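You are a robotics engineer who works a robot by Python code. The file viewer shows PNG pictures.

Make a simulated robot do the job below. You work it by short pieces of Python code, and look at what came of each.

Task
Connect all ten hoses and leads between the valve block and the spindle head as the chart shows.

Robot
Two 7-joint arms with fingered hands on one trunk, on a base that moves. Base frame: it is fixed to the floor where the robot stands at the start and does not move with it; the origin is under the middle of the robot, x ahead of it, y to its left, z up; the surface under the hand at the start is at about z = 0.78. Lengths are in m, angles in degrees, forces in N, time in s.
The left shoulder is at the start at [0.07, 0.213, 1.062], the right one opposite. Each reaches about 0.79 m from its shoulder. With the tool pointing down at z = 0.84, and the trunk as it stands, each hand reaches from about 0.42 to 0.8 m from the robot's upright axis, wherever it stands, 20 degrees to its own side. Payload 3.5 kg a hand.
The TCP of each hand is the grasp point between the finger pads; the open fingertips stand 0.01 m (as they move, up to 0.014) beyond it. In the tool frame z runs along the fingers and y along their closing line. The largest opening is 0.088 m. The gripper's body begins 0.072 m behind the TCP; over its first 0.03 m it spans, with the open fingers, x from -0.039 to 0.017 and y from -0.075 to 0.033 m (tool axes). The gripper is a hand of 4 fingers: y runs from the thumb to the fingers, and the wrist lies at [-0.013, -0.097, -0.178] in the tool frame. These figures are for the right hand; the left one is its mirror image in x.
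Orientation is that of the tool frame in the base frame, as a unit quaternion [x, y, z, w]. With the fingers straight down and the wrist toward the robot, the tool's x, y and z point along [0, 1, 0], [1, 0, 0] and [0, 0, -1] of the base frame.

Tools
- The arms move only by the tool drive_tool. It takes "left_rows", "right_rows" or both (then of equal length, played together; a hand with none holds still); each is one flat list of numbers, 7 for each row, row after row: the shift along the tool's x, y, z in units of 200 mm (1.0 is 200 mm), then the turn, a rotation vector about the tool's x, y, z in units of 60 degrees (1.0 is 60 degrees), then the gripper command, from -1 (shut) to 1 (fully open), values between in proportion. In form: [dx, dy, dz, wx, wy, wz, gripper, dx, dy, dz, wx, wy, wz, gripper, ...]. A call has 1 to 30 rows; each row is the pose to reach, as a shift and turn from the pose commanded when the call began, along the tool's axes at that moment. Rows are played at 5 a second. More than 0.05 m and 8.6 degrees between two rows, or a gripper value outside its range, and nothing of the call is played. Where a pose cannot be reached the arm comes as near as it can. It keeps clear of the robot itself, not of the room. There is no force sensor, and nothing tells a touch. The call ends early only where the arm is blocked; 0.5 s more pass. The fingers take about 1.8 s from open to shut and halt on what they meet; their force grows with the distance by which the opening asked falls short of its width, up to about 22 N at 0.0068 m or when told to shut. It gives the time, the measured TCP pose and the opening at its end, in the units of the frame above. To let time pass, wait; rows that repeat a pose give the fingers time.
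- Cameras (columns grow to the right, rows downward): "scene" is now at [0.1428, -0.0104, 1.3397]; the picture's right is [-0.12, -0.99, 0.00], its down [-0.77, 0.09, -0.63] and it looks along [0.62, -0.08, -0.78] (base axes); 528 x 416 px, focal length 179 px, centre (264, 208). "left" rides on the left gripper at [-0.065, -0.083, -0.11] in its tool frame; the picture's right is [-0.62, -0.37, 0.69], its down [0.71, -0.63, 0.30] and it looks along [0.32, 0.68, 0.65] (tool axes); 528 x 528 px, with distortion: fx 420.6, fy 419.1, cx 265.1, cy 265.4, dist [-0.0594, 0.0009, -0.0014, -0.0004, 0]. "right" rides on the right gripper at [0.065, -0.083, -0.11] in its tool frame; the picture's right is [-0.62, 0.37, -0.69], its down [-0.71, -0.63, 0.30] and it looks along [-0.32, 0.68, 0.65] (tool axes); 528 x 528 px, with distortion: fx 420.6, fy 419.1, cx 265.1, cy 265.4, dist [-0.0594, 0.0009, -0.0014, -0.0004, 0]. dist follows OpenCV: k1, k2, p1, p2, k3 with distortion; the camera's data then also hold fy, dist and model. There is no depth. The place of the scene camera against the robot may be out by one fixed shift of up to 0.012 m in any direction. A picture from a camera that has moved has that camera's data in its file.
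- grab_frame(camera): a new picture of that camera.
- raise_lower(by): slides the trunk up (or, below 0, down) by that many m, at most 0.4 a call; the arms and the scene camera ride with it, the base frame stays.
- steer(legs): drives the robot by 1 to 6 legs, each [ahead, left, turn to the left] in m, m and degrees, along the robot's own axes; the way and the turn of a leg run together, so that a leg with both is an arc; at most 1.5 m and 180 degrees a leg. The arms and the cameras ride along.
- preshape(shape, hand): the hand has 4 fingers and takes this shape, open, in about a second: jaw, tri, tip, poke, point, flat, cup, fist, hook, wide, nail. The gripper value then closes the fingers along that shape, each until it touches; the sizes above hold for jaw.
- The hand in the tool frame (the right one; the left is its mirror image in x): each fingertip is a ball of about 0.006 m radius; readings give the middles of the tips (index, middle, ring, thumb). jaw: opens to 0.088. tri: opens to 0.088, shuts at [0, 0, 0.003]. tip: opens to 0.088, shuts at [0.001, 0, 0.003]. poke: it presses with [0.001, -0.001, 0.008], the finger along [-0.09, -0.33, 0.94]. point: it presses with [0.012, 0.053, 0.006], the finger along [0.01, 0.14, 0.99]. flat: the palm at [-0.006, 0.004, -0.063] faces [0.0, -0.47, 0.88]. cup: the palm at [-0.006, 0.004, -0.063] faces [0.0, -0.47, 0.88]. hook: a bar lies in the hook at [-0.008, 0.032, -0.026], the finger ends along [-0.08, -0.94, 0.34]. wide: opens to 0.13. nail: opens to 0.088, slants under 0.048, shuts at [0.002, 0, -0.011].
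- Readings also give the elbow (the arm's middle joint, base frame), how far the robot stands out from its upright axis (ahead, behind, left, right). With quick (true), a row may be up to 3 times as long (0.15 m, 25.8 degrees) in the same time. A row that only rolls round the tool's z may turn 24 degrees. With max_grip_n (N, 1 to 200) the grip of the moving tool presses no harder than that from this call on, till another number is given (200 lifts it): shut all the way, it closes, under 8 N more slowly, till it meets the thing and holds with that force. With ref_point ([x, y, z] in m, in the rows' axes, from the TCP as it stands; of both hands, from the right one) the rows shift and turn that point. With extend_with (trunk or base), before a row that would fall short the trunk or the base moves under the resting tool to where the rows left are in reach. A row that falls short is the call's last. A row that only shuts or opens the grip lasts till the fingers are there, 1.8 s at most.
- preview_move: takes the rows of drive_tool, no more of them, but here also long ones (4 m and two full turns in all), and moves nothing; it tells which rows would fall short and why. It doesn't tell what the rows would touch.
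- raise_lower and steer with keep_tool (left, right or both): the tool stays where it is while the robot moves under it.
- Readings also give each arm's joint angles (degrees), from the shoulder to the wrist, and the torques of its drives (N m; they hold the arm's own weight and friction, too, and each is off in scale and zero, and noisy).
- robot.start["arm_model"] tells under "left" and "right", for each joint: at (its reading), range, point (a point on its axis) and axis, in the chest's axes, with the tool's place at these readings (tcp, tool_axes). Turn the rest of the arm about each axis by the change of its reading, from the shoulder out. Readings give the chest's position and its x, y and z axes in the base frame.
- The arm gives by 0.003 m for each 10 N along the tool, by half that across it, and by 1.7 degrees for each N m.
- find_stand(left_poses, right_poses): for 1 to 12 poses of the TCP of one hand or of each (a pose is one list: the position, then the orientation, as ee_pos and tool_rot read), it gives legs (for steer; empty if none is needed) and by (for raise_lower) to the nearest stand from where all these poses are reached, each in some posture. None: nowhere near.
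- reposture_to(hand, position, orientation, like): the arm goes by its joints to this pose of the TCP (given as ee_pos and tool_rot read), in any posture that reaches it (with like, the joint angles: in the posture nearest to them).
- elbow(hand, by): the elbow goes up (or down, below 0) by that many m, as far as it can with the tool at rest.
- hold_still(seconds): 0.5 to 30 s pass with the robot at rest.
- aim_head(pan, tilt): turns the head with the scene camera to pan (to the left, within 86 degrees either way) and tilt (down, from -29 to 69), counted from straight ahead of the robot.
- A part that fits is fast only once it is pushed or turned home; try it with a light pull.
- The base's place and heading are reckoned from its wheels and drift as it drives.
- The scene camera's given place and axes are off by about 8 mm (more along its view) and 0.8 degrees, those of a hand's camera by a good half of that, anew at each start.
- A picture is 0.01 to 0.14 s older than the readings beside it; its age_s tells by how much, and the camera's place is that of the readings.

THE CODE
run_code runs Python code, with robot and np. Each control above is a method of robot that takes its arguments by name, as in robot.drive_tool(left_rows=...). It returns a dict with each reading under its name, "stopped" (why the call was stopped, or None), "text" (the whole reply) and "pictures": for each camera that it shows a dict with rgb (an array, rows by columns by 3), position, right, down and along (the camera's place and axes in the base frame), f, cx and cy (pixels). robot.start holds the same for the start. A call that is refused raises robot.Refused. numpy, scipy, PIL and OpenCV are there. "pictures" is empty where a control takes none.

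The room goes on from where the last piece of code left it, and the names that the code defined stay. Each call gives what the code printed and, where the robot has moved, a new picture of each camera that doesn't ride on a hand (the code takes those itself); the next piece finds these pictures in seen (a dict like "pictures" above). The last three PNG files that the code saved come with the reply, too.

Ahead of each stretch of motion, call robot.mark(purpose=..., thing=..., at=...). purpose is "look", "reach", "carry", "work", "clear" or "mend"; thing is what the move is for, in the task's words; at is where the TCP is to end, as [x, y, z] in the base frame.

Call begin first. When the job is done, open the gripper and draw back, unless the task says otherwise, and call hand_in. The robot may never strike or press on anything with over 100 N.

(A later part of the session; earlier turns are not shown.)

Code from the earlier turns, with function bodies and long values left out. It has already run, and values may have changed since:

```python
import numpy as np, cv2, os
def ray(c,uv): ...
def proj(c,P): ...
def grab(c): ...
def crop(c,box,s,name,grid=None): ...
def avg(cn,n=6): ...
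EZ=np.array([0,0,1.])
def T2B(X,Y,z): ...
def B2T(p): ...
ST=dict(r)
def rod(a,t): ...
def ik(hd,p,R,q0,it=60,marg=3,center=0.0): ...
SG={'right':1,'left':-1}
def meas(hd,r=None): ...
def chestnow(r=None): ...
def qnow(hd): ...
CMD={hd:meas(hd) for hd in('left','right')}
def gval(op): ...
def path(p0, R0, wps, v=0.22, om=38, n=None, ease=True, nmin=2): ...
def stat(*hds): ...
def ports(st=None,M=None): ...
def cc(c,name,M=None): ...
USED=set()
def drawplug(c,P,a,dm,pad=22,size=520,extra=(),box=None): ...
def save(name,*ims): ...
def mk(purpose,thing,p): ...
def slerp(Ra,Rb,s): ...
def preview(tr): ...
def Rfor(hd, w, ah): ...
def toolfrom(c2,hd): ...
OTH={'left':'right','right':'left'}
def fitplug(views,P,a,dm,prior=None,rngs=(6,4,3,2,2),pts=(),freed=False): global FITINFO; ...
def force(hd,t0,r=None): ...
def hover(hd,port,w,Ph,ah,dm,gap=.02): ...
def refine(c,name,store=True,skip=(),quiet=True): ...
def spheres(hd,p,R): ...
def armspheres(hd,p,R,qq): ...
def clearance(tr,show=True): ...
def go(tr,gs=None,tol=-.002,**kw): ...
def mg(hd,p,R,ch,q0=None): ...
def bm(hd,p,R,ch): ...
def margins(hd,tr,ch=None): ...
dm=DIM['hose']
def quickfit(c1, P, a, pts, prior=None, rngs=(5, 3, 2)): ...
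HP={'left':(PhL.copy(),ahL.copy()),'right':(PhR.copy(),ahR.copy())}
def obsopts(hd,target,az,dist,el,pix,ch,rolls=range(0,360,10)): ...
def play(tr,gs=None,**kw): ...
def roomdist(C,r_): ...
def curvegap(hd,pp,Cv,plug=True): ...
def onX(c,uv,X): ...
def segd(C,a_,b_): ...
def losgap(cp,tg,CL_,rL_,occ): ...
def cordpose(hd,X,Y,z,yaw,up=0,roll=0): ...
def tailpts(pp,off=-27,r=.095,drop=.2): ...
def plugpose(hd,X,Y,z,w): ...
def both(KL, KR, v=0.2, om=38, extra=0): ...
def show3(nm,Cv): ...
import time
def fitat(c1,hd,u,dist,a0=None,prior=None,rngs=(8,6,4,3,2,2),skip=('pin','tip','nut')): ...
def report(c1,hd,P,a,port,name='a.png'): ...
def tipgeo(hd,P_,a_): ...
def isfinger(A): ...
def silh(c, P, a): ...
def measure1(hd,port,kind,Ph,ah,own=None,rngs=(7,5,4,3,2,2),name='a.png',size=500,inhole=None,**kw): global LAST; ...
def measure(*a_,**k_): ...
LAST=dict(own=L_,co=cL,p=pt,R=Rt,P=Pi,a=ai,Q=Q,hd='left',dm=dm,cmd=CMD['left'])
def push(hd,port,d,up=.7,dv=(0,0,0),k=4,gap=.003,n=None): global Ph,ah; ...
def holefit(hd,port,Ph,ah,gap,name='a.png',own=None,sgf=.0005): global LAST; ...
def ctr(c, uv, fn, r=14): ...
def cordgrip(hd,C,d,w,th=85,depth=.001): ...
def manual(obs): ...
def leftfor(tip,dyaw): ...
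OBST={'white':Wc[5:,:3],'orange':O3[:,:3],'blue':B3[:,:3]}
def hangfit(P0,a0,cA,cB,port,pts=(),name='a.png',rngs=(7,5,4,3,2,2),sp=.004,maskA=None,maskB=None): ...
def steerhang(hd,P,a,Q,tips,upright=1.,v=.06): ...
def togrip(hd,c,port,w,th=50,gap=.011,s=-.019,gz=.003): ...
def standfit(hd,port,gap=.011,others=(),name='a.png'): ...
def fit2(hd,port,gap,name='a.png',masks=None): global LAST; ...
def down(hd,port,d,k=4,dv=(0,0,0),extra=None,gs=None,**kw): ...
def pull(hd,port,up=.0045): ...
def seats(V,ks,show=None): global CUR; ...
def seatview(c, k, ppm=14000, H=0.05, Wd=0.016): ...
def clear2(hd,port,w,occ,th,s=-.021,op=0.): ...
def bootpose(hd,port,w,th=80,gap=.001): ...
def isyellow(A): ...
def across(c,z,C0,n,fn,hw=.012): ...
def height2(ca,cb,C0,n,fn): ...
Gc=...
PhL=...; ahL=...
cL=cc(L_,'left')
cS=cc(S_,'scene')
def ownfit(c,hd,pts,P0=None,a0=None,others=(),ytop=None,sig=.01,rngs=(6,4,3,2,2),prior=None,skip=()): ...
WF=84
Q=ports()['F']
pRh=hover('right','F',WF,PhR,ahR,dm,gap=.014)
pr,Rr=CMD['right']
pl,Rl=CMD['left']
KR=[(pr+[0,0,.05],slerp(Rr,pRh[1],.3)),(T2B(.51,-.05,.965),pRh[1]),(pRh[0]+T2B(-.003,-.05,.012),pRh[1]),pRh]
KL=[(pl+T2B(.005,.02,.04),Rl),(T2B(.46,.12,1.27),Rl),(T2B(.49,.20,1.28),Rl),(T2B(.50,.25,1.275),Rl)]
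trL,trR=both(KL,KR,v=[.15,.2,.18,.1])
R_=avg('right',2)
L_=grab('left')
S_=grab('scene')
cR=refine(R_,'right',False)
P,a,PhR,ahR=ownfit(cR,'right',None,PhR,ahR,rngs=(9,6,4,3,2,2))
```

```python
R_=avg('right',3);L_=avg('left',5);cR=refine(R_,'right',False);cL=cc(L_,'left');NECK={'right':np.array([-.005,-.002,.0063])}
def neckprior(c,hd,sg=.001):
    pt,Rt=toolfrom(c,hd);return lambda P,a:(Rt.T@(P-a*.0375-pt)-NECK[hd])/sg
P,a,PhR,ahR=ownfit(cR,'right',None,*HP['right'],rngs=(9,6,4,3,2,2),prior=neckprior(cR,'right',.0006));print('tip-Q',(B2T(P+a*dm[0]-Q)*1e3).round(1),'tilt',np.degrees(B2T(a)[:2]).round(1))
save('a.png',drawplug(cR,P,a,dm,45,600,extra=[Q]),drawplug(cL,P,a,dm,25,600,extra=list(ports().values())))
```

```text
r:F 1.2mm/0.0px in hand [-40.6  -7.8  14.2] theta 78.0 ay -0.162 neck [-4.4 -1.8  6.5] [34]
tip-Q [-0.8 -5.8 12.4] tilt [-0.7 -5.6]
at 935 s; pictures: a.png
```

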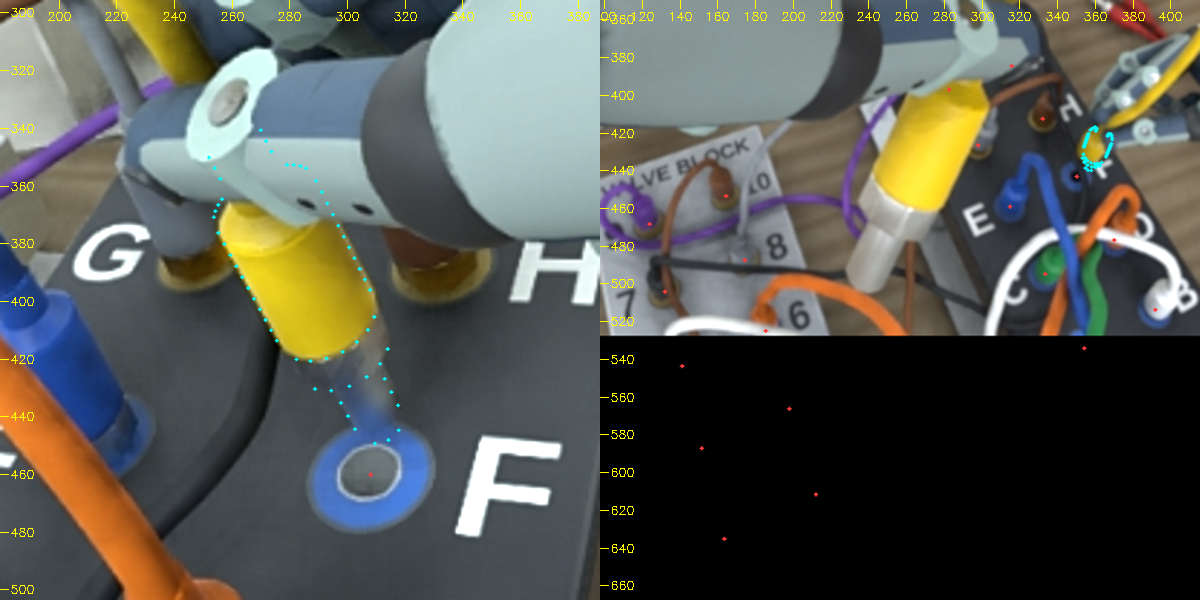

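```python
cL=refine(L_,'left',False)
P2,a2,_,_=ownfit(cR,'right',None,PhR,ahR,others=[(cL,None,['pin','tip','nut','relief','rear'])],rngs=(3,2,2),prior=neckprior(cR,'right',.002));print('tip-Q',(B2T(P2+a2*dm[0]-Q)*1e3).round(1),'tilt',np.degrees(B2T(a2)[:2]).round(1))
save('a.png',drawplug(cL,P,a,dm,12,600,extra=[Q]),drawplug(cL,P2,a2,dm,12,600,extra=[Q]))
```

```text
left no rings in hand [-42.2  -6.8  15.9] theta 78.7 ay -0.171 neck [-6.  -0.4  8.7] [33, 29]
tip-Q [ 0.5 -4.9 10.6] tilt [-1.3 -6.2]
at 935 s; pictures: a.png
```

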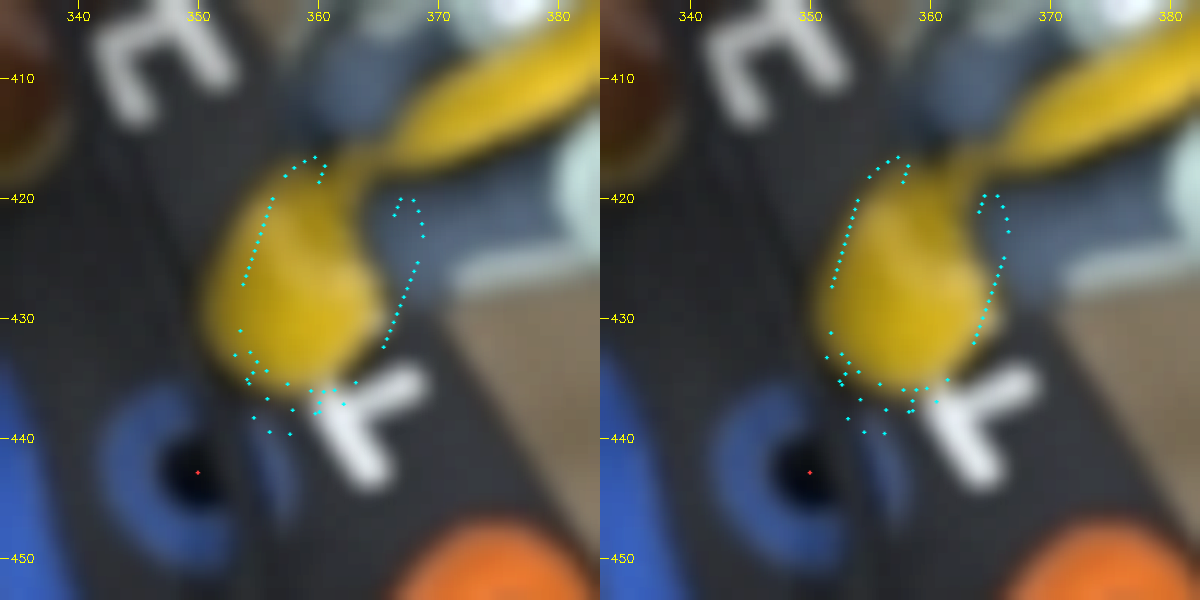

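```python
NECK['right']=np.array([-.0058,-.0006,.0084])
tr,Pe,ae=steerhang('right',P2,a2,Q,[(0,0,.0045)],v=.03);go({'right':tr})
def neckfit(hd,port,Pe,ae,other=True,sg=.0015,prior=None,name='a.png',skipo=('pin','tip','nut','relief','rear'),pts=None):
    global LAST
    own=avg(hd,2);c=refine(own,hd,False);Q=ports()[port];pt,Rt=toolfrom(c,hd);np_=neckprior(c,hd,sg);oth=[]
    if other:ob=avg(OTH[hd],3);cb=refine(ob,OTH[hd],False);oth=[(cb,None,list(skipo))]
    P,a,Ph_,ah_=ownfit(c,hd,pts,Rt.T@(Pe-pt),Rt.T@ae,others=oth,rngs=(6,4,3,2,2),prior=(lambda P,a:np.r_[np_(P,a),prior(P,a)]) if prior else np_)
    print('gap',round((P[2]-Q[2])*1e3,1),'tip-Q',(B2T(P+a*dm[0]-Q)*1e3).round(1),'tilt',np.degrees(B2T(a)[:2]).round(1),'give',(B2T(pt-CMD[hd][0])*1e3).round(1))
    LAST=dict(own=own,co=c,p=pt,R=Rt,P=P,a=a,Q=Q,hd=hd,dm=dm,cmd=CMD[hd])
    save(name,drawplug(c,P,a,dm,40,560,extra=[Q]),*([drawplug(cb,P,a,dm,14,560,extra=[Q])] if other else []));return P,a
P,a=neckfit('right','F',Pe,ae)
```

```text
rows 4 near: {'r-plugs': (24, 3)}
r:F 0.7mm/0.0px l:F 0.4mm/0.0px in hand [-42.7  -5.6  16.9] theta 75.6 ay -0.107 neck [-6.6 -1.6  7.7] [39, 29]
gap 20.1 tip-Q [2.9 0.9 4.7] tilt [3.9 2.6] give [ 0.3 -1.  -2.1]
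at 936 s; pictures: scene, a.png
```

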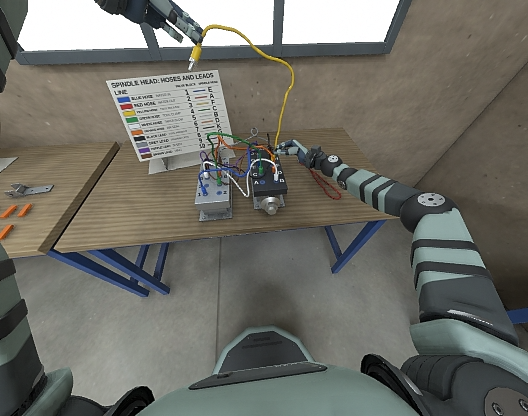

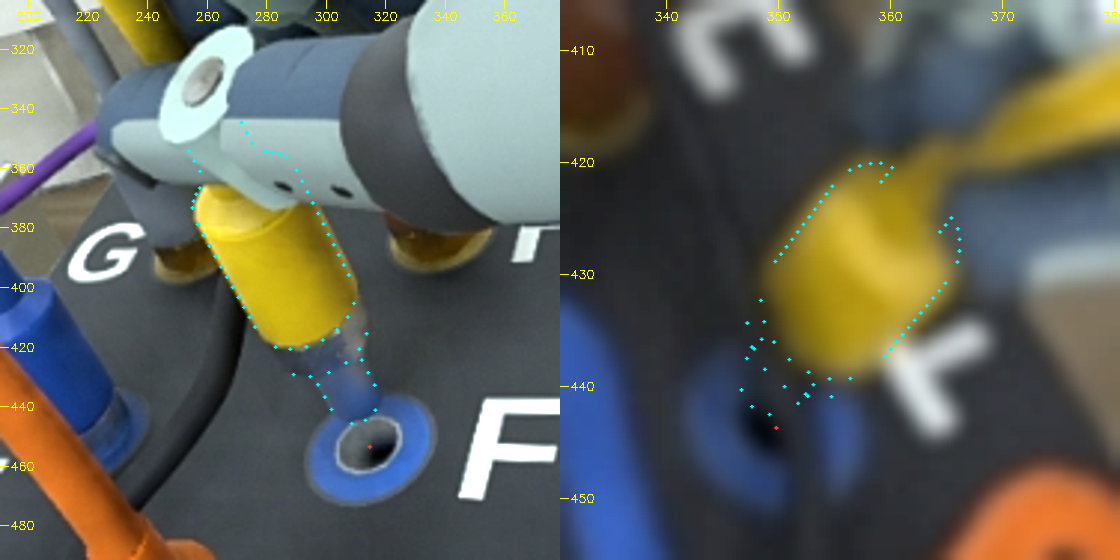

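```python
def rayin(hd,c,P,a,Q,uv=None,back=.003,depth=.0055,upright=0.):
    ball=P+a*.0125;o,v=ray(c,proj(c,ball) if uv is None else uv);ball=o+v*((ball-o)@v);p0,R0_=CMD[hd];pt=toolfrom(c,hd)[0]
    ax=np.cross(a,-EZ);dR=rod(ax/max(np.linalg.norm(ax),1e-9),upright*np.arcsin(np.linalg.norm(ax)));T=Q+[0,0,.0012];ds=[T-v*back,T-v*back/2,T,T-[0,0,depth/2],T-[0,0,depth]]
    return [(p0+(d+dR@(pt-ball)-pt),dR@R0_) for d in ds],dR@a
L_=avg('left',3);cL=cc(L_,'left');cR=LAST['co']
P,a,PhR,ahR=ownfit(cR,'right',None,PhR,ahR,others=[(cL,None,['pin','tip','nut','relief','rear'])],rngs=(4,3,2,2),prior=lambda P_,a_:np.r_[neckprior(cR,'right',.0015)(P_,a_),((toolfrom(cR,'right')[1].T@a_)[1]+.16)/.02]);print('tip-Q',(B2T(P+a*dm[0]-Q)*1e3).round(1),'tilt',np.degrees(B2T(a)[:2]).round(1))
tr,ae=rayin('right',cR,P,a,Q,upright=.7);t0=np.array(ST['right_joint torques'])
mk('work','yellow hose into port F',tr[-1][0]);play({'right':tr});print(force('right',t0),ST['right_fingertips'])
inh=lambda Q:(lambda P,a:(P+a*(Q[2]-P[2])/a[2]-Q)[:2]/.0005)
P,a=neckfit('right','F',Q+[0,0,.011],ae,other=False,prior=inh(Q));L_=avg('left',3);cL=cc(L_,'left');save('b.png',drawplug(cL,P,a,dm,14,560,extra=[Q]))
```

```text
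in hand [-41.9  -6.3  16. ] theta 75.9 ay -0.115 neck [-5.8 -1.9  6.9] [39, 29]
tip-Q [1.9 0.1 5.5] tilt [3.4 2.4]
[-0.4 -0.4  3.4] [[0.0089, 0.0041, 0.0033], [-0.0059, 0.0057, 0.0064], [-0.021, -0.004, -0.0555], [0.0033, -0.0082, 0.0041]]
r:F 0.7mm/0.0px in hand [-41.7  -5.7  16.6] theta 77.0 ay -0.124 neck [-5.4 -1.   8.2] [33]
gap 10.7 tip-Q [-0.3 -0.2 -4.8] tilt [ 0.5 -0.4] give [-0.6 -1.6  0.3]
at 937 s; pictures: scene, a.png, b.png
```

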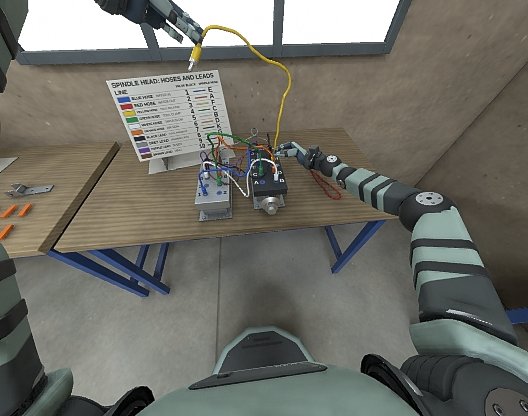

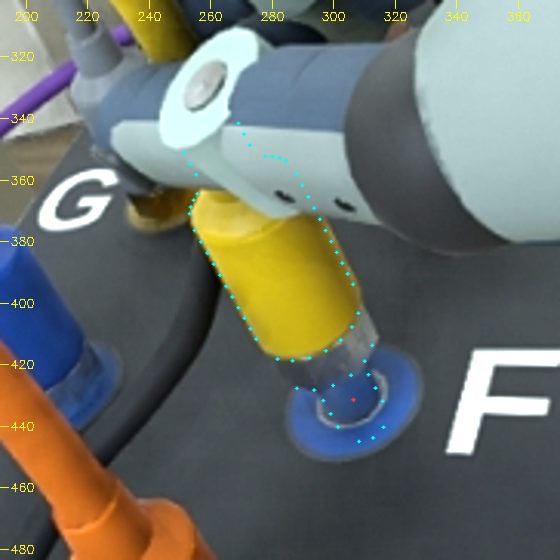

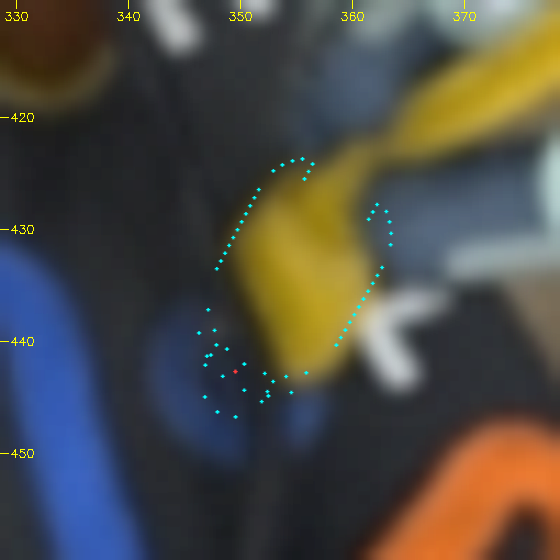

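```python
down('right','F',.010,k=4,max_grip_n=18);print(ST['right_fingertips'])
P,a=neckfit('right','F',Q+[0,0,.006],-EZ,other=False,prior=inh(Q),sg=.003)
```

```text
F [ 1.1 -0.8  6.5] 0.0001
[[0.009, 0.0051, 0.0042], [-0.008, 0.0036, 0.0056], [-0.021, -0.004, -0.0555], [0.0061, -0.0065, 0.0047]]
r:F 0.4mm/0.0px in hand [-36.9  -6.2  14.9] theta 74.1 ay -0.059 neck [-0.9 -4.   4.6] [32]
gap 7.6 tip-Q [ 0.8  0.7 -7.8] tilt [4.9 2.4] give [ 0.3 -1.   2.3]
at 939 s; pictures: scene, a.png
```

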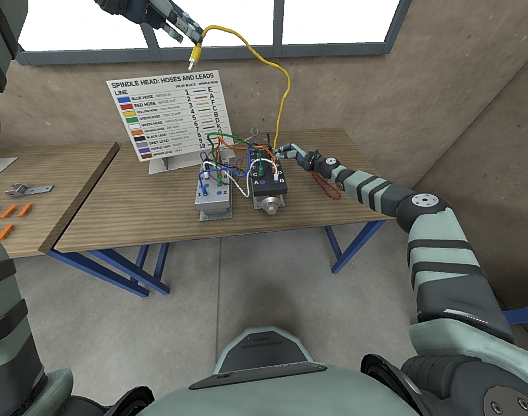

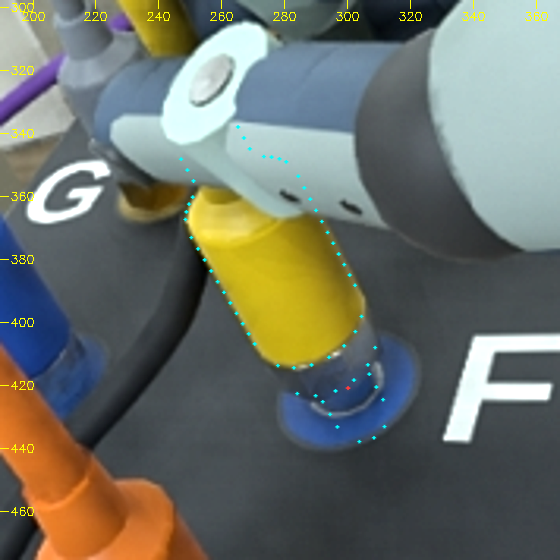

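```python
down('right','F',.011,k=4,dv=(.0008,.0008,0));print(ST['right_fingertips'])
P,a=neckfit('right','F',Q+[0,0,.003],-EZ,other=False,prior=lambda P_,a_:np.r_[inh(Q)(P_,a_),(a_+EZ)/.03],sg=.006)
```

```text
F [ 1.1 -1.2 12.3] 0.0001
[[0.0084, 0.006, 0.0051], [-0.008, 0.0036, 0.0056], [-0.021, -0.004, -0.0555], [0.0061, -0.0065, 0.0047]]
right no rings in hand [-31.2  -6.3  13.1] theta 78.3 ay -0.112 neck [ 5.3 -2.   5.6] [18]
gap 5.1 tip-Q [ -0.2   0.2 -10.4] tilt [ 1.8 -1.4] give [ 0.1 -1.   4.9]
at 940 s; pictures: scene, a.png
```

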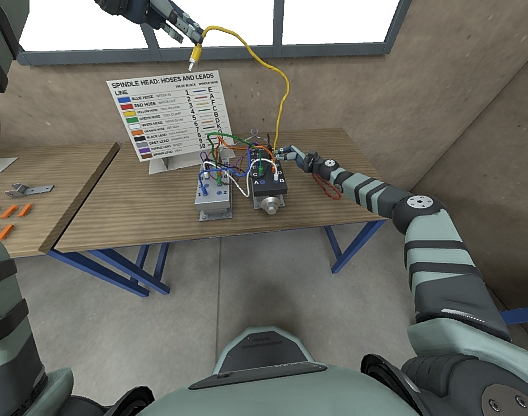

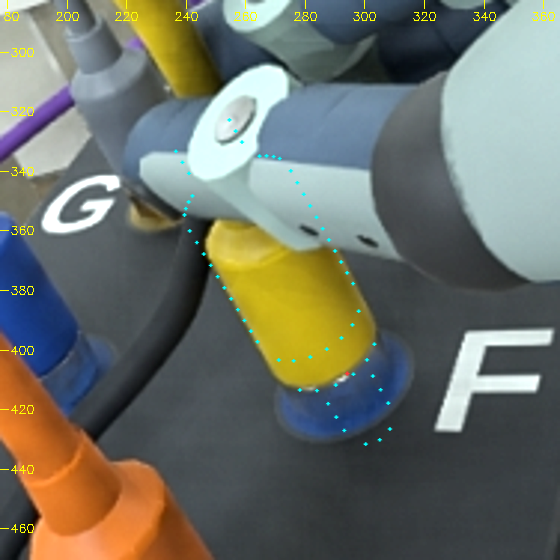

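```python
R_=avg('right',4);cR=cc(R_,'right');cR0=LAST['co']
def seatfit(c,port,ytop,gap=.001,name='a.png',others=()):
    Q=ports()[port];P,a=fitplug([(c,lambda uv:uv[:,1]<ytop,['pin','tip'])]+list(others),Q+[0,0,gap],-EZ,dm,lambda P,a:np.r_[(P-Q)[:2]/.0006,(P[2]-Q[2]-gap)/.004,(a+EZ)/.03],rngs=(5,4,3,2,2))
    print('gap',round((P[2]-Q[2])*1e3,1),'off',(B2T(P-Q)[:2]*1e3).round(1),'tilt',np.degrees(B2T(a)[:2]).round(1),FITINFO);save(name,drawplug(c,P,a,dm,30,560,extra=[Q]),seatview(c,port,ppm=9000),seatview(c,'E',ppm=9000),seatview(c,'D',ppm=9000));return P,a
P,a=seatfit(cR,'F',368)
```

```text
gap 0.5 off [-1.   0.3] tilt [ 1.4 -0.8] [29]
at 940 s; pictures: a.png
```

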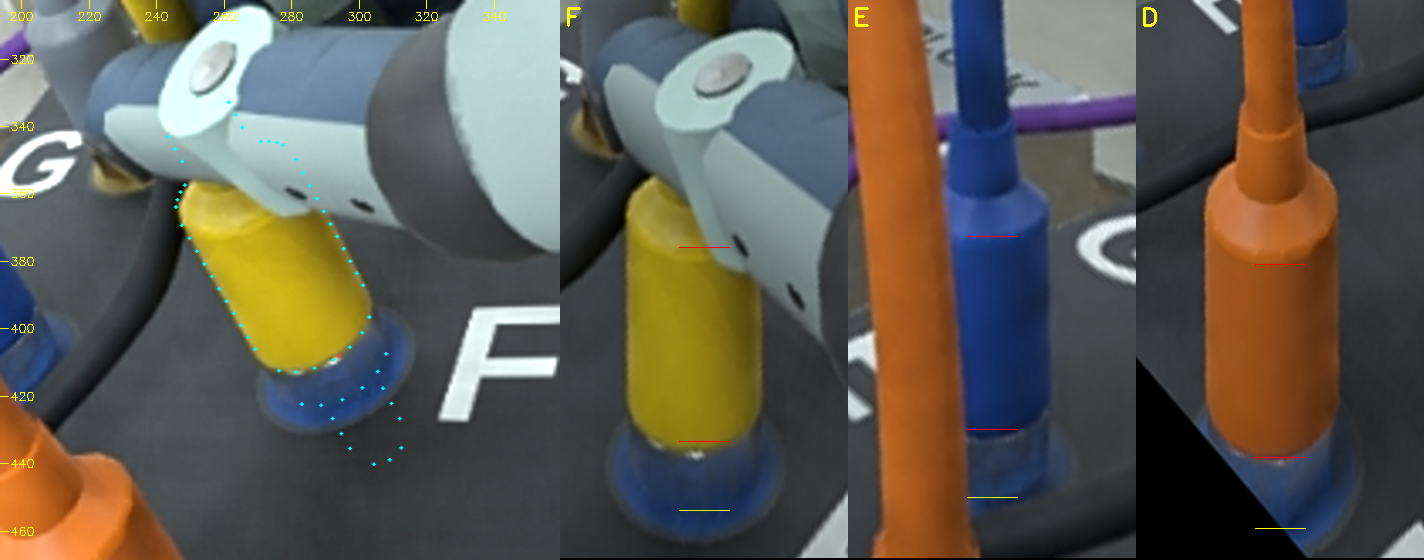

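```python
down('right','F',.0035,k=2);R_=avg('right',2);seatfit(cc(R_,'right'),'F',366,name='b.png')
p1,R1_=CMD['right'];pm=meas('right')[0];p2=(p1+pm)/2;p2[2]=pm[2]+.0045+.004;mk('work','yellow hose in port F, light pull',p2)
r=play({'right':path(p1,R1_,[(p2,R1_)],n=4)});print('pull F',force('right',t0),ST['right_fingertips'])
R_=avg('right',2);seatfit(cc(R_,'right'),'F',380);
```

```text
F [ 1.9 -0.7 16.6] 0.0001
gap 2.4 off [-0.6  0.4] tilt [ 0.6 -0.5] [30]
pull F [ 0.3 -0.4 -6.4] [[0.0094, 0.0056, 0.0046], [-0.008, 0.0036, 0.0056], [-0.021, -0.004, -0.0555], [0.0061, -0.0065, 0.0047]]
gap 2.4 off [-0.4 -0.3] tilt [-0.3 -0.3] [28]
at 942 s; pictures: scene, b.png, a.png
```

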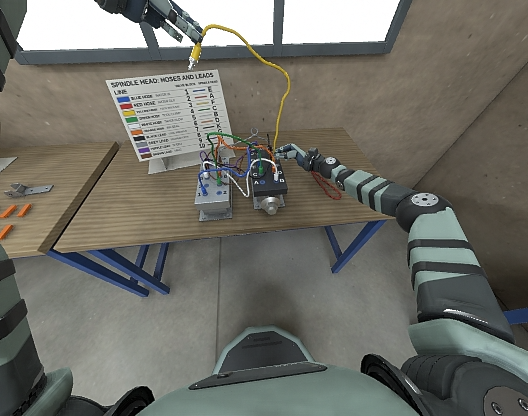

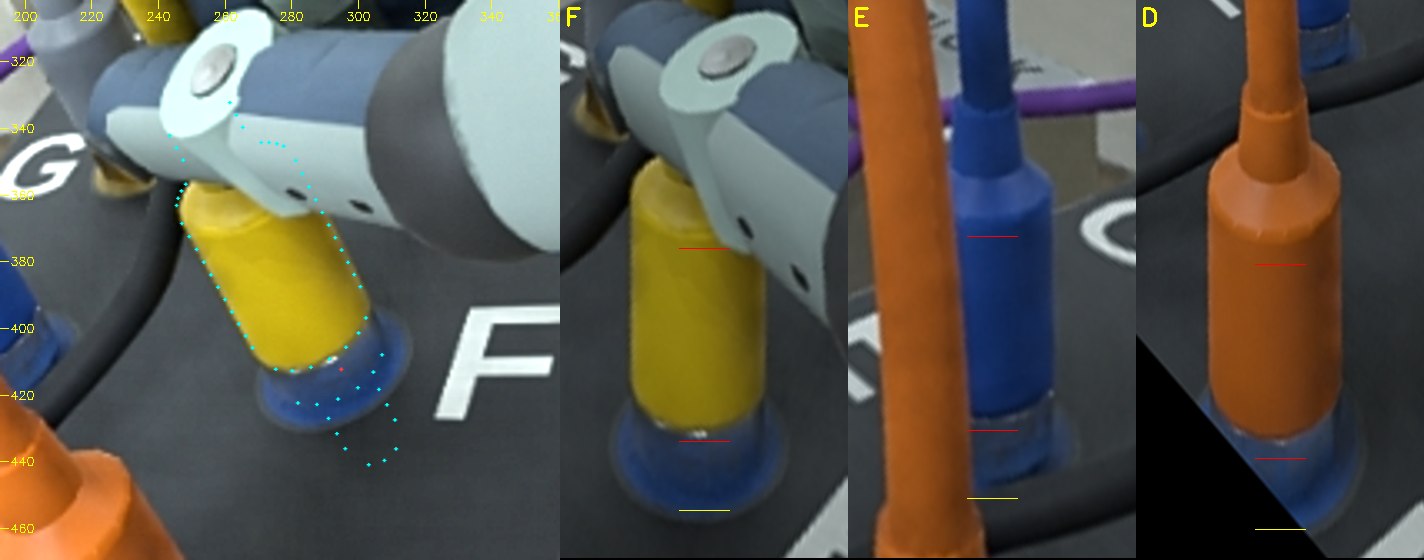

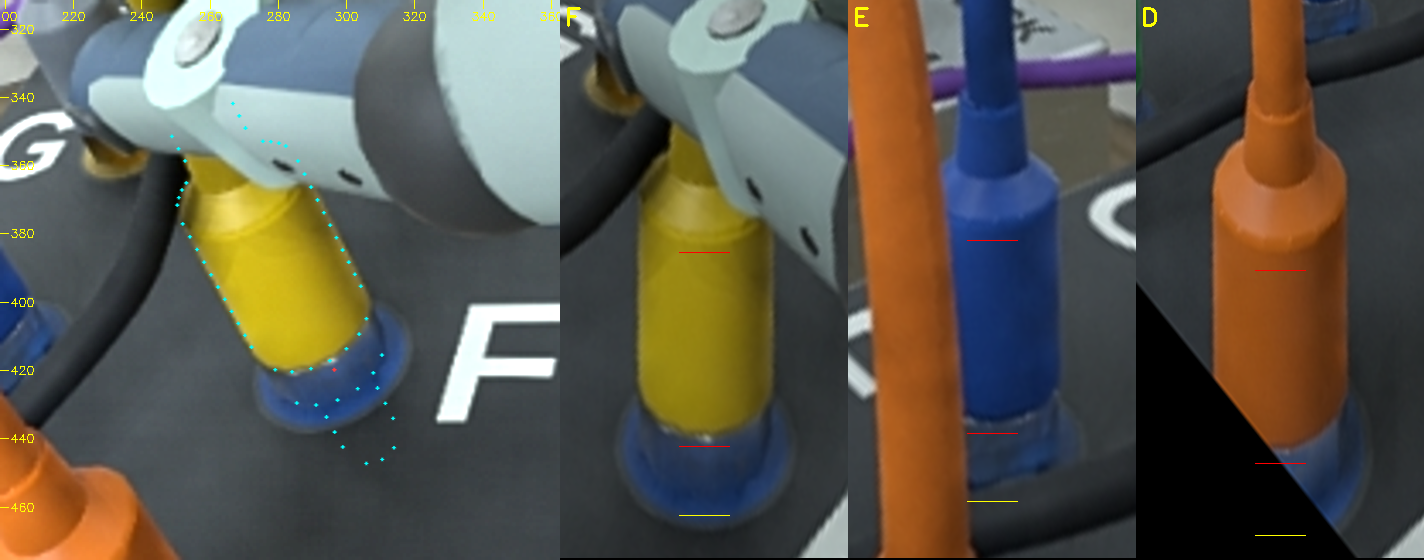

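```python
p1,R1_=CMD['right'];p2=p1-[0,0,.0075];play({'right':path(p1,R1_,[(p2,R1_)],n=2)});print('F',force('right',t0))
R_=avg('right',4);cR=cc(R_,'right');save('a.png',*[seatview(cR,k,ppm=14000,H=.025,Wd=.014) for k in 'FED'])
```

```text
F [ 1.5 -0.8  1.5]
at 943 s; pictures: scene, a.png
```

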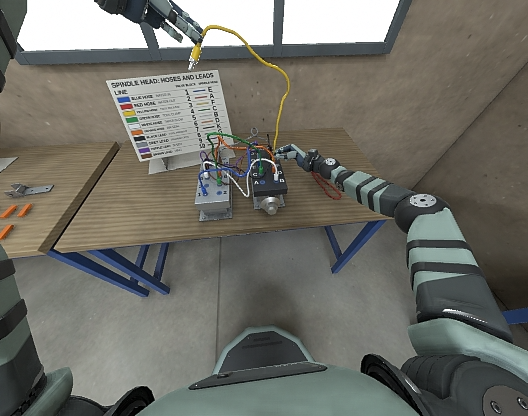

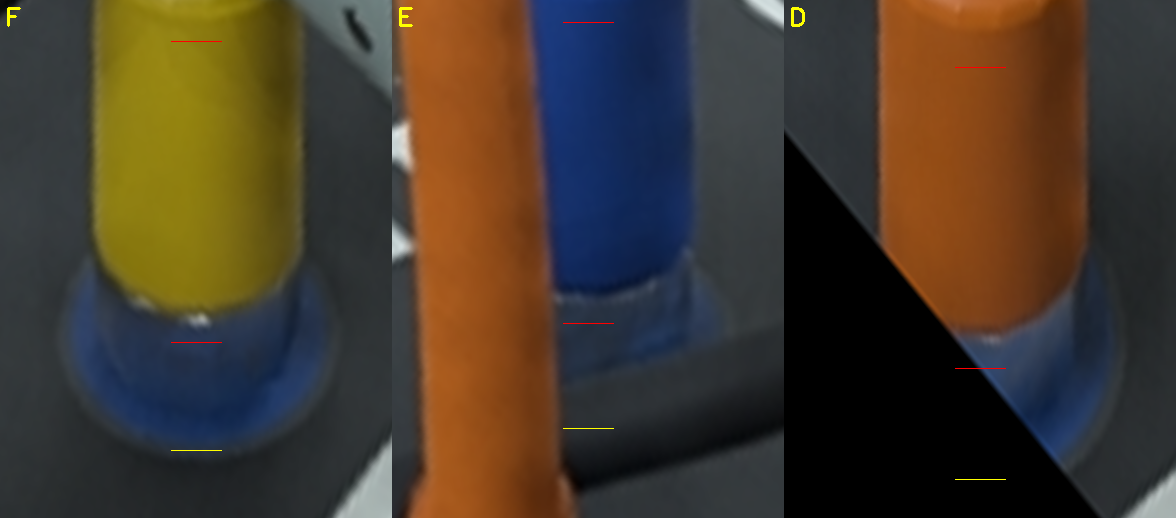

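```python
USED.add('F');L_=avg('left',3);S_=avg('scene',4);cL=cc(L_,'left');cS=cc(S_,'scene')
P,a,PhL,ahL=ownfit(cL,'left',None,*HP['left'],others=[(cS,None,['pin','tip','nut'])]);HP['left']=(PhL.copy(),ahL.copy());NECK['left']=PhL-ahL*.0375
save('a.png',drawplug(cL,P,a,dm,50,500),drawplug(cS,P,a,dm,12,500))
for w in (-75,-85,-95):
    pp=hover('left','3',w,PhL,ahL,dm,gap=-.0145);print(w,mg('left',*pp,chestnow()),{n:round(v*1e3) for n,v in roomdist(*spheres('left',*pp)).items() if v<.05},B2T(pp[0]).round(3))
W3=-85;pLh=hover('left','3',W3,PhL,ahL,dm,gap=.014);pl,Rl=CMD['left'];pr,Rr=CMD['right']
pRe=cordpose('right',.42,-.08,1.07,175,0,-8)
KL=[(pl+T2B(0,.03,-.005),Rl),(T2B(.51,.37,1.18),slerp(Rl,pLh[1],.5)),(T2B(.525,.385,1.02),pLh[1]),(pLh[0]+T2B(0,.012,.02),pLh[1]),pLh]
KR=[(pr+T2B(-.003,-.035,.012),Rr),(T2B(.53,-.04,1.01),slerp(Rr,pRe[1],.3)),(T2B(.46,-.07,1.05),slerp(Rr,pRe[1],.75)),pRe,pRe]
trL,trR=both(KL,KR,v=[.1,.2,.2,.15,.08]);clearance({'left':trL,'right':trR});print(margins('left',trL),margins('right',trR),preview({'left':trL,'right':trR}))
print('green',[curvegap('left',l,Gc[:,:3],plug=False) for l in trL],'blue',[curvegap('left',l,OBST['blue'],plug=False) for l in trL])
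```

```text
in hand [ 36.9 -19.7   8.4] theta 90.9 ay -0.427 neck [ 3.  -3.7  9. ] [39, 40]
-75 34 {'valve': 19, 'table': 20, 'plugs': 8} [0.522 0.346 0.902]
-85 37 {'valve': 18, 'table': 20, 'plugs': 12} [0.524 0.346 0.902]
-95 19 {'valve': 17, 'table': 20, 'plugs': 8} [0.526 0.346 0.902]
rows 19 near: {'l-table': (20, 18), 'l-plugs': (24, 18), 'r-spindle': (25, 0), 'r-plugs': (5, 0)}
[33, 33, 34, 35, 40, 47, 53, 58, 63, 64, 54, 45, 39, 38, 37, 37, 37, 37, 37] [53, 53, 52, 46, 41, 37, 35, 34, 34, 35, 35, 33, 32, 31, 31, 31, 31, 31, 31] True
green [156, 156, 155, 149, 140, 135, 130, 124, 118, 113, 108, 103, 98, 91, 80, 69, 60, 54, 52] blue [243, 245, 249, 248, 244, 225, 202, 179, 156, 133, 112, 94, 80, 69, 59, 54, 55, 58, 59]
at 943 s; pictures: scene, a.png
```

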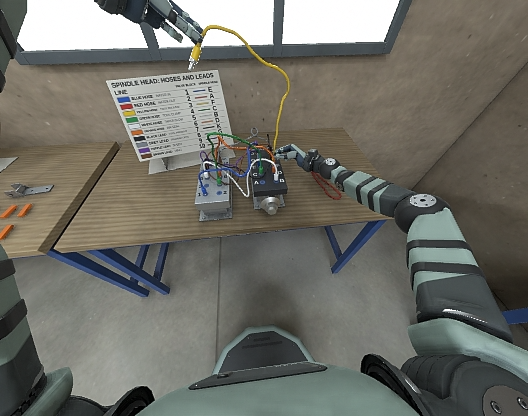

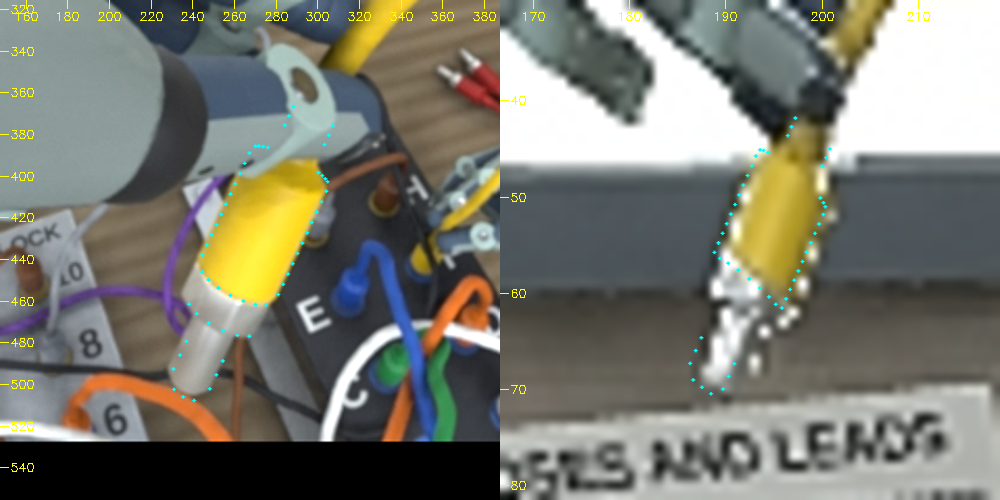

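```python
c_,Rc_=chestnow()
for w in (-65,-70,-75,-85):
    pp=hover('left','3',w,PhL,ahL,dm,gap=-.0145);q=qnow('left')
    for p,R in trL[::2]+[pp]*3:q,e=ik('left',Rc_.T@(p-c_),Rc_.T@R,q,marg=0)
    C,r_=armspheres('left',*pp,q);print(w,np.degrees(q).round(),{n:round(v*1e3) for n,v in roomdist(C,r_).items() if v<.05});print(np.array([np.r_[B2T(c),r] for c,r in zip(C[-8:],r_[-8:])]).round(3))
print(robot.start['arm_model']['left']['point'],robot.start['arm_model']['left']['tcp'])
```

```text
-65 [ 66.  43.  75.  70. -51.  -5. -25.] {'valve': 17, 'table': 18, 'plugs': 4}
[[0.43  0.436 0.865 0.038]
 [0.371 0.472 0.846 0.045]
 [0.373 0.406 0.924 0.018]
 [0.14  0.569 0.96  0.06 ]
 [0.196 0.547 0.916 0.05 ]
 [0.251 0.524 0.873 0.05 ]
 [0.308 0.501 0.828 0.05 ]
 [0.371 0.472 0.847 0.048]]
-70 [ 65.  42.  76.  64. -50. -13. -21.] {'valve': 19, 'table': 18, 'plugs': 6}
[[0.439 0.443 0.865 0.038]
 [0.384 0.485 0.846 0.045]
 [0.38  0.418 0.924 0.018]
 [0.144 0.563 0.957 0.06 ]
 [0.202 0.546 0.914 0.05 ]
 [0.26  0.529 0.872 0.05 ]
 [0.319 0.511 0.828 0.05 ]
 [0.384 0.484 0.847 0.048]]
-75 [ 64.  40.  79.  57. -49. -22. -17.] {'valve': 19, 'table': -4, 'plugs': 8}
[[0.449 0.45  0.865 0.038]
 [0.397 0.496 0.846 0.045]
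 [0.387 0.431 0.924 0.018]
 [0.148 0.554 0.951 0.06 ]
 [0.209 0.542 0.91  0.05 ]
 [0.269 0.53  0.869 0.05 ]
 [0.331 0.517 0.827 0.05 ]
 [0.397 0.496 0.847 0.048]]
-85 [ 61.  31.  90.  38. -48. -44.  -9.] {'valve': 18, 'table': -8, 'plugs': 12}
[[0.47  0.461 0.865 0.038]
 [0.427 0.516 0.846 0.045]
 [0.406 0.453 0.924 0.018]
 [0.163 0.517 0.933 0.06 ]
 [0.228 0.518 0.897 0.05 ]
 [0.292 0.519 0.861 0.05 ]
 [0.358 0.521 0.824 0.05 ]
 [0.426 0.515 0.847 0.048]]
[[0.0672, 0.145, 0.0004], [0.0672, 0.2125, 0.0004], [0.0863, 0.2507, 0.078], [0.1558, 0.3254, 0.2599], [0.3501, 0.2154, 0.2699], [0.4141, 0.2311, 0.2402], [0.4474, 0.2312, 0.1964]] [0.5118, 0.2186, 0.0628]
at 943 s; pictures: none, as the robot has not moved
```

```python
import inspect
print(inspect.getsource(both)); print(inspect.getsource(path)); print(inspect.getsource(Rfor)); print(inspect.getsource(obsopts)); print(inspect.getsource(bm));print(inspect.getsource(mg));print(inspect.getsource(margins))
cs=grab('scene'); cl=grab('left')
save('a.png',cs['rgb'] if isinstance(cs,dict) else cs)
print(type(cs), cs.keys() if isinstance(cs,dict) else None)
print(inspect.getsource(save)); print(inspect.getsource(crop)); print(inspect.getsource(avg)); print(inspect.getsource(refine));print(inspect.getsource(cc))
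```

```text
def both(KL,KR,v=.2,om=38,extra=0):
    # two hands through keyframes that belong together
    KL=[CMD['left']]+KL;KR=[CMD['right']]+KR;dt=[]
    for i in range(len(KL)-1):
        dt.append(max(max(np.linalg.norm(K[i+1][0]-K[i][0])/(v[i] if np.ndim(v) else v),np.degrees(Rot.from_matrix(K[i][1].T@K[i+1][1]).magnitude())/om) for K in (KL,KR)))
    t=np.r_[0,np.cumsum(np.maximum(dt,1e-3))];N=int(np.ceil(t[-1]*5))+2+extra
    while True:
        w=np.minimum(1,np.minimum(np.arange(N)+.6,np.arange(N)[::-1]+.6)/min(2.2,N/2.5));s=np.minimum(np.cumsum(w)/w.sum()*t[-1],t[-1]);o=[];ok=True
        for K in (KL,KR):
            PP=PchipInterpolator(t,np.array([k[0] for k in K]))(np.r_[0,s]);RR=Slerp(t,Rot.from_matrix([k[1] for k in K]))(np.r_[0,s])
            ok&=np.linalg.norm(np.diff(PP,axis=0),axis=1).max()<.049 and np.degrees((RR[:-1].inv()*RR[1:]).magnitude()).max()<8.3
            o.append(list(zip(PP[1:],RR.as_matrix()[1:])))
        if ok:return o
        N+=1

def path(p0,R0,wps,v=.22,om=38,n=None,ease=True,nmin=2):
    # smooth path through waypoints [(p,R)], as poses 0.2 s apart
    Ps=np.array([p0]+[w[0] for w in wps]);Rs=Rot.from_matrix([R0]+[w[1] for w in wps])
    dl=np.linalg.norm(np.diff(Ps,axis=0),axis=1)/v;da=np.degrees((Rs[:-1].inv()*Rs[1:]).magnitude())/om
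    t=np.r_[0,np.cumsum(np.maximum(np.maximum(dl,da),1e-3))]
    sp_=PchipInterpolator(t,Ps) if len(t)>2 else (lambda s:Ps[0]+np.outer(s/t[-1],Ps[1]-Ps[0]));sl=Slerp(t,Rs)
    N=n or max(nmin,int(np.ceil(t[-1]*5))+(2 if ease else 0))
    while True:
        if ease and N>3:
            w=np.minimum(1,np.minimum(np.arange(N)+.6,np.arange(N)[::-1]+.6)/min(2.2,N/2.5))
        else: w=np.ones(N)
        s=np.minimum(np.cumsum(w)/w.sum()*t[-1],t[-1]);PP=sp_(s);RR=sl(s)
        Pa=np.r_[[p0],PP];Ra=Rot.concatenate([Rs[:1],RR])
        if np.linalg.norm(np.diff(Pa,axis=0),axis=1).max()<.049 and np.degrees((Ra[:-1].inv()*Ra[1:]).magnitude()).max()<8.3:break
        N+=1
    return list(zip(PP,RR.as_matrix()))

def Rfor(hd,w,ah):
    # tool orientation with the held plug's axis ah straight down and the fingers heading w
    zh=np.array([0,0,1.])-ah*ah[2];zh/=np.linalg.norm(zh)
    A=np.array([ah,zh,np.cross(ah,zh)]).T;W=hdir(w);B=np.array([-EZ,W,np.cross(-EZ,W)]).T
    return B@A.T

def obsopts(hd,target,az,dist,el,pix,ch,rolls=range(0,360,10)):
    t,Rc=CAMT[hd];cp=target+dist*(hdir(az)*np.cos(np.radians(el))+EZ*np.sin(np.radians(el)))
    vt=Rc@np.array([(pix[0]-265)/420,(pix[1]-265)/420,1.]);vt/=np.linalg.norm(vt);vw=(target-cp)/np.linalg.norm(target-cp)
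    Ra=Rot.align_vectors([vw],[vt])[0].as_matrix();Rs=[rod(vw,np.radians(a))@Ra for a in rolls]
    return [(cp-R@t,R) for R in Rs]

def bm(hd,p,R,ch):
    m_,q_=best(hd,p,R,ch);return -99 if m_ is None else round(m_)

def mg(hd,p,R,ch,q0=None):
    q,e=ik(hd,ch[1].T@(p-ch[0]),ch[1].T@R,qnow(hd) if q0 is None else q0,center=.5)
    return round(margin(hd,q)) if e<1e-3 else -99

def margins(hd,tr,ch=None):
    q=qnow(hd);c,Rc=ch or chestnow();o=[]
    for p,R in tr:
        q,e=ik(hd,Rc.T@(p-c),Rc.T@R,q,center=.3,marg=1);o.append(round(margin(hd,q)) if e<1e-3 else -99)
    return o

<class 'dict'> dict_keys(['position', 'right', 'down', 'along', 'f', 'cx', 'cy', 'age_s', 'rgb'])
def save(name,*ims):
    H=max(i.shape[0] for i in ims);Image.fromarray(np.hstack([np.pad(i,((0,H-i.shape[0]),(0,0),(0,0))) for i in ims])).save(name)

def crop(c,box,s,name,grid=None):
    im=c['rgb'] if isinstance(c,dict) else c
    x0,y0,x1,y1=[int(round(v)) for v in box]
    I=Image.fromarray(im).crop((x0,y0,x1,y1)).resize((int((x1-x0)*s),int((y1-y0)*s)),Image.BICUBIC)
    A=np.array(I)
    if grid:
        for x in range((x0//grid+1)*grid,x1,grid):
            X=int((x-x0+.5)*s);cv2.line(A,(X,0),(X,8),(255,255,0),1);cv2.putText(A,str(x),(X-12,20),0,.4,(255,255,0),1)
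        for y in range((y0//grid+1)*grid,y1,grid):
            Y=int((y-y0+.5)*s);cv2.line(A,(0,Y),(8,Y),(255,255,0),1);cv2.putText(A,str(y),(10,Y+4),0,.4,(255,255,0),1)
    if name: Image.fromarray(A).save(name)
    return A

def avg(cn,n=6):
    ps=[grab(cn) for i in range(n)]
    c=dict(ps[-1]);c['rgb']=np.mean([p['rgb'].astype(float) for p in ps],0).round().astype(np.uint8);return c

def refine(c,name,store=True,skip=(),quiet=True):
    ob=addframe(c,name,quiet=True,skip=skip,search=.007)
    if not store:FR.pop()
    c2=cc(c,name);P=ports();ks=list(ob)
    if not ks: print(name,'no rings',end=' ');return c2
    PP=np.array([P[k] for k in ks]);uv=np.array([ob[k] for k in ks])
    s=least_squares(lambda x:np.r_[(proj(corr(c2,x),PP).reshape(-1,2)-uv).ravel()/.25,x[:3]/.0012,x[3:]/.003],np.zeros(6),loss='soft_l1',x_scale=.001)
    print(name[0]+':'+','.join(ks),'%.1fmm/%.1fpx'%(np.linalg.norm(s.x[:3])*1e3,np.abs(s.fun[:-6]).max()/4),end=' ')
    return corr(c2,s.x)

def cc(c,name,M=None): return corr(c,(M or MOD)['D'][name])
at 943 s; pictures: a.png
```

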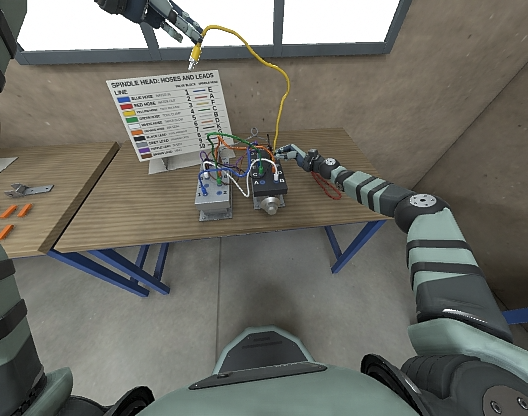

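```python
Pp=ports()
for k in Pp: print(k,B2T(Pp[k]).round(3),end='; ')
print()
print(HP['left'],NECK['left'],dm)
PhL,ahL=HP['left'] if len(HP['left'])==2 else (None,None)
ch=chestnow()
for w in (-50,-55,-60,-65,-68,-70,-72,-75,-80):
    out=[]
    for gap in (.014,-.001):
        p,R=hover('left','3',w,PhL,ahL,dm,gap=gap) if gap>0 else (Pp['3']+[0,0,.001]-Rfor('left',w,ahL)@PhL,Rfor('left',w,ahL))
        q,e=ik('left',ch[1].T@(p-ch[0]),ch[1].T@R,qnow('left'),marg=0)
        d=roomdist(*armspheres('left',p,R,q))
        out.append(({k:round(v*1e3) for k,v in d.items() if v<.03},mg('left',p,R,ch)))
    print(w,out)
crop(cs,(170,100,360,230),5,'a.png')
```

```text
1 [0.479 0.336 0.859]; 2 [0.48  0.286 0.859]; 3 [0.523 0.337 0.859]; 4 [0.524 0.287 0.859]; 5 [0.567 0.338 0.859]; 6 [0.568 0.288 0.859]; 7 [0.611 0.339 0.859]; 8 [0.612 0.289 0.859]; 9 [0.655 0.34  0.859]; 10 [0.656 0.29  0.859]; A [0.482 0.126 0.896]; B [0.483 0.076 0.896]; C [0.527 0.127 0.896]; D [0.528 0.076 0.896]; E [0.571 0.127 0.896]; F [0.572 0.077 0.896]; G [0.615 0.128 0.896]; H [0.616 0.078 0.896]; J [0.659 0.129 0.896]; K [0.66  0.079 0.896]; 
(array([ 0.0369, -0.0197,  0.0084]), array([ 0.9042, -0.4268, -0.0145])) [ 0.003  -0.0037  0.009 ] [0.0155 0.0035 0.006  0.0215 0.0072 0.003  0.007  0.0037]
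-50 [({'valve': 22, 'plugs': 16}, 29), ({'valve': 10, 'table': 18, 'plugs': -2}, 28)]
-55 [({'valve': 26, 'plugs': 17}, 31), ({'valve': 11, 'table': 18, 'plugs': 2}, 29)]
-60 [({'plugs': 19}, 32), ({'valve': 14, 'table': 18, 'plugs': 3}, 31)]
-65 [({'plugs': 19}, 34), ({'valve': 17, 'table': 18, 'plugs': 4}, 32)]
-68 [({'plugs': 20}, 34), ({'valve': 18, 'table': 18, 'plugs': 6}, 33)]
-70 [({'plugs': 20}, 35), ({'valve': 19, 'table': 18, 'plugs': 6}, 33)]
-72 [({'plugs': 21}, 35), ({'valve': 19, 'table': 18, 'plugs': 7}, 33)]
-75 [({'table': 22, 'plugs': 21}, 35), ({'valve': 19, 'table': -7, 'plugs': 8}, 34)]
-80 [({'table': 19, 'plugs': 23}, 35), ({'valve': 19, 'table': -11, 'plugs': 11}, 34)]
at 943 s; pictures: a.png
```

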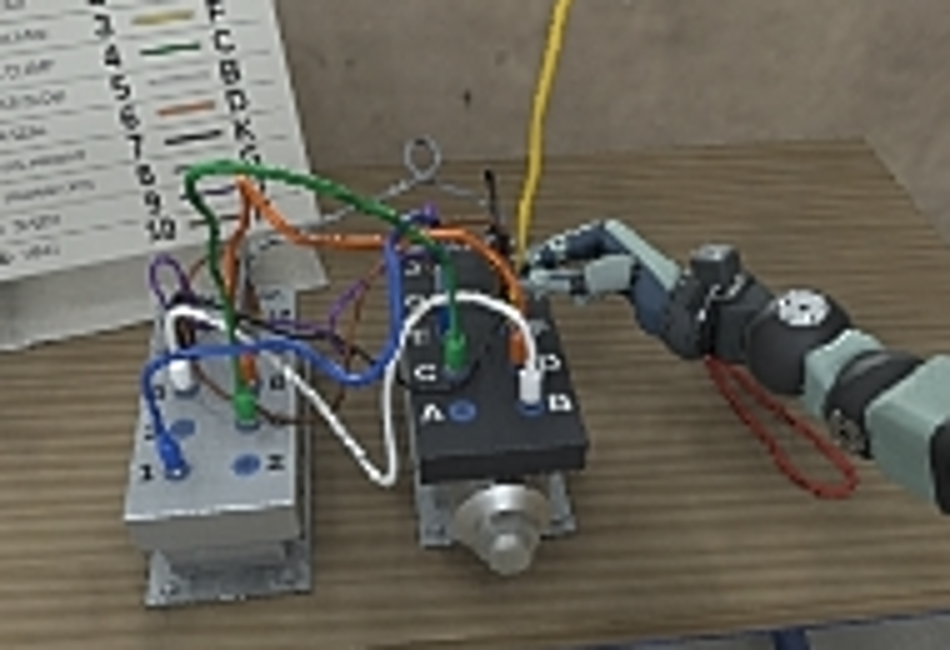

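```python
for w in (-60,-65,-70):
    R=Rfor('left',w,ahL);p=Pp['3']+[0,0,-.004]-R@PhL
    q,e=ik('left',ch[1].T@(p-ch[0]),ch[1].T@R,qnow('left'),marg=0)
    C,r_=armspheres('left',p,R,q)
    T=np.array([B2T(c) for c in C])
    idx=np.argsort(T[:,2]-r_)[:6]
    print(w,np.degrees(q).round(0));print(np.c_[T[idx],r_[idx]].round(3))
```

```text
-60 [ 75.  39.  54.  70. -62.  10. -20.]
[[0.304 0.499 0.823 0.05 ]
 [0.36  0.458 0.842 0.048]
 [0.36  0.458 0.841 0.045]
 [0.422 0.427 0.86  0.038]
 [0.255 0.519 0.877 0.05 ]
 [0.468 0.417 0.869 0.019]]
-65 [ 73.  39.  57.  65. -61.   2. -16.]
[[0.313 0.51  0.823 0.05 ]
 [0.371 0.472 0.842 0.048]
 [0.371 0.472 0.841 0.045]
 [0.43  0.436 0.86  0.038]
 [0.26  0.526 0.875 0.05 ]
 [0.475 0.421 0.869 0.019]]
-70 [ 71.  38.  61.  59. -60.  -6. -12.]
[[0.323 0.518 0.821 0.05 ]
 [0.384 0.484 0.842 0.048]
 [0.384 0.485 0.841 0.045]
 [0.267 0.529 0.872 0.05 ]
 [0.439 0.443 0.86  0.038]
 [0.483 0.425 0.869 0.019]]
at 943 s; pictures: none, as the robot has not moved
```

```python
W3=-67
pLh,RLh=hover('left','3',W3,PhL,ahL,dm,gap=.014)
old=KL
for p,R in old: print(B2T(p+R@PhL).round(3), B2T(R@ahL).round(2))
def viaP(Pn,R): return (Pn-R@PhL,R)
Rm=slerp(CMD['left'][1],RLh,.55) if True else None
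KL=[old[0],viaP(old[1][0]+old[1][1]@PhL,Rm),viaP(old[2][0]+old[2][1]@PhL,RLh),viaP(old[3][0]+old[3][1]@PhL,RLh),(pLh,RLh)]
trL,trR=both(KL,KR,v=[.1,.2,.2,.15,.08])
tr={'left':trL,'right':trR}
clearance(tr);print(preview(tr));print(margins('left',trL));print(margins('right',trR))
```

```text
[0.479 0.296 1.237] [-0.44  0.57 -0.69]
[0.498 0.374 1.139] [-0.24  0.31 -0.92]
[0.524 0.376 0.978] [ 0.  0. -1.]
[0.523 0.349 0.909] [ 0.  0. -1.]
[0.523 0.337 0.889] [ 0.  0. -1.]
rows 19 near: {'l-plugs': (20, 18), 'r-spindle': (25, 0), 'r-plugs': (5, 0)}
True
[33, 33, 33, 34, 40, 46, 52, 56, 58, 58, 58, 50, 42, 39, 38, 37, 36, 36, 36]
[53, 53, 52, 46, 41, 37, 35, 34, 34, 35, 35, 33, 32, 31, 31, 31, 31, 31, 31]
at 943 s; pictures: scene
```

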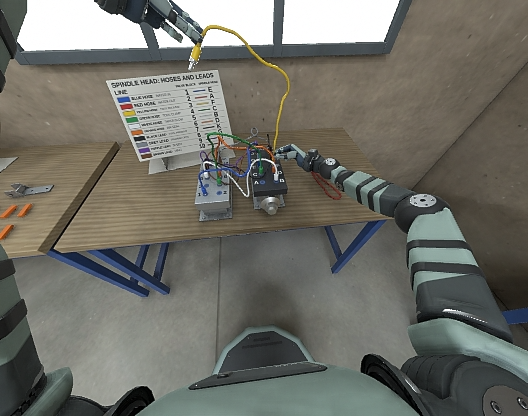

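```python
mk('carry','yellow hose to port 3',pLh)
trR2=[CMD['right']]*2+list(trR)
r=play({'left':trL,'right':trR2},{'right':[gval(.026)]*len(trR2)},max_grip_n=12)
stat(r) if False else None
print(r['stopped'],r['left_opening'],r['right_opening'])
own=avg('left',2);ob=avg('right',3)
save('a.png',own['rgb'],ob['rgb'])
```

```text
None 0.0 0.0276
at 949 s; pictures: scene, a.png
```

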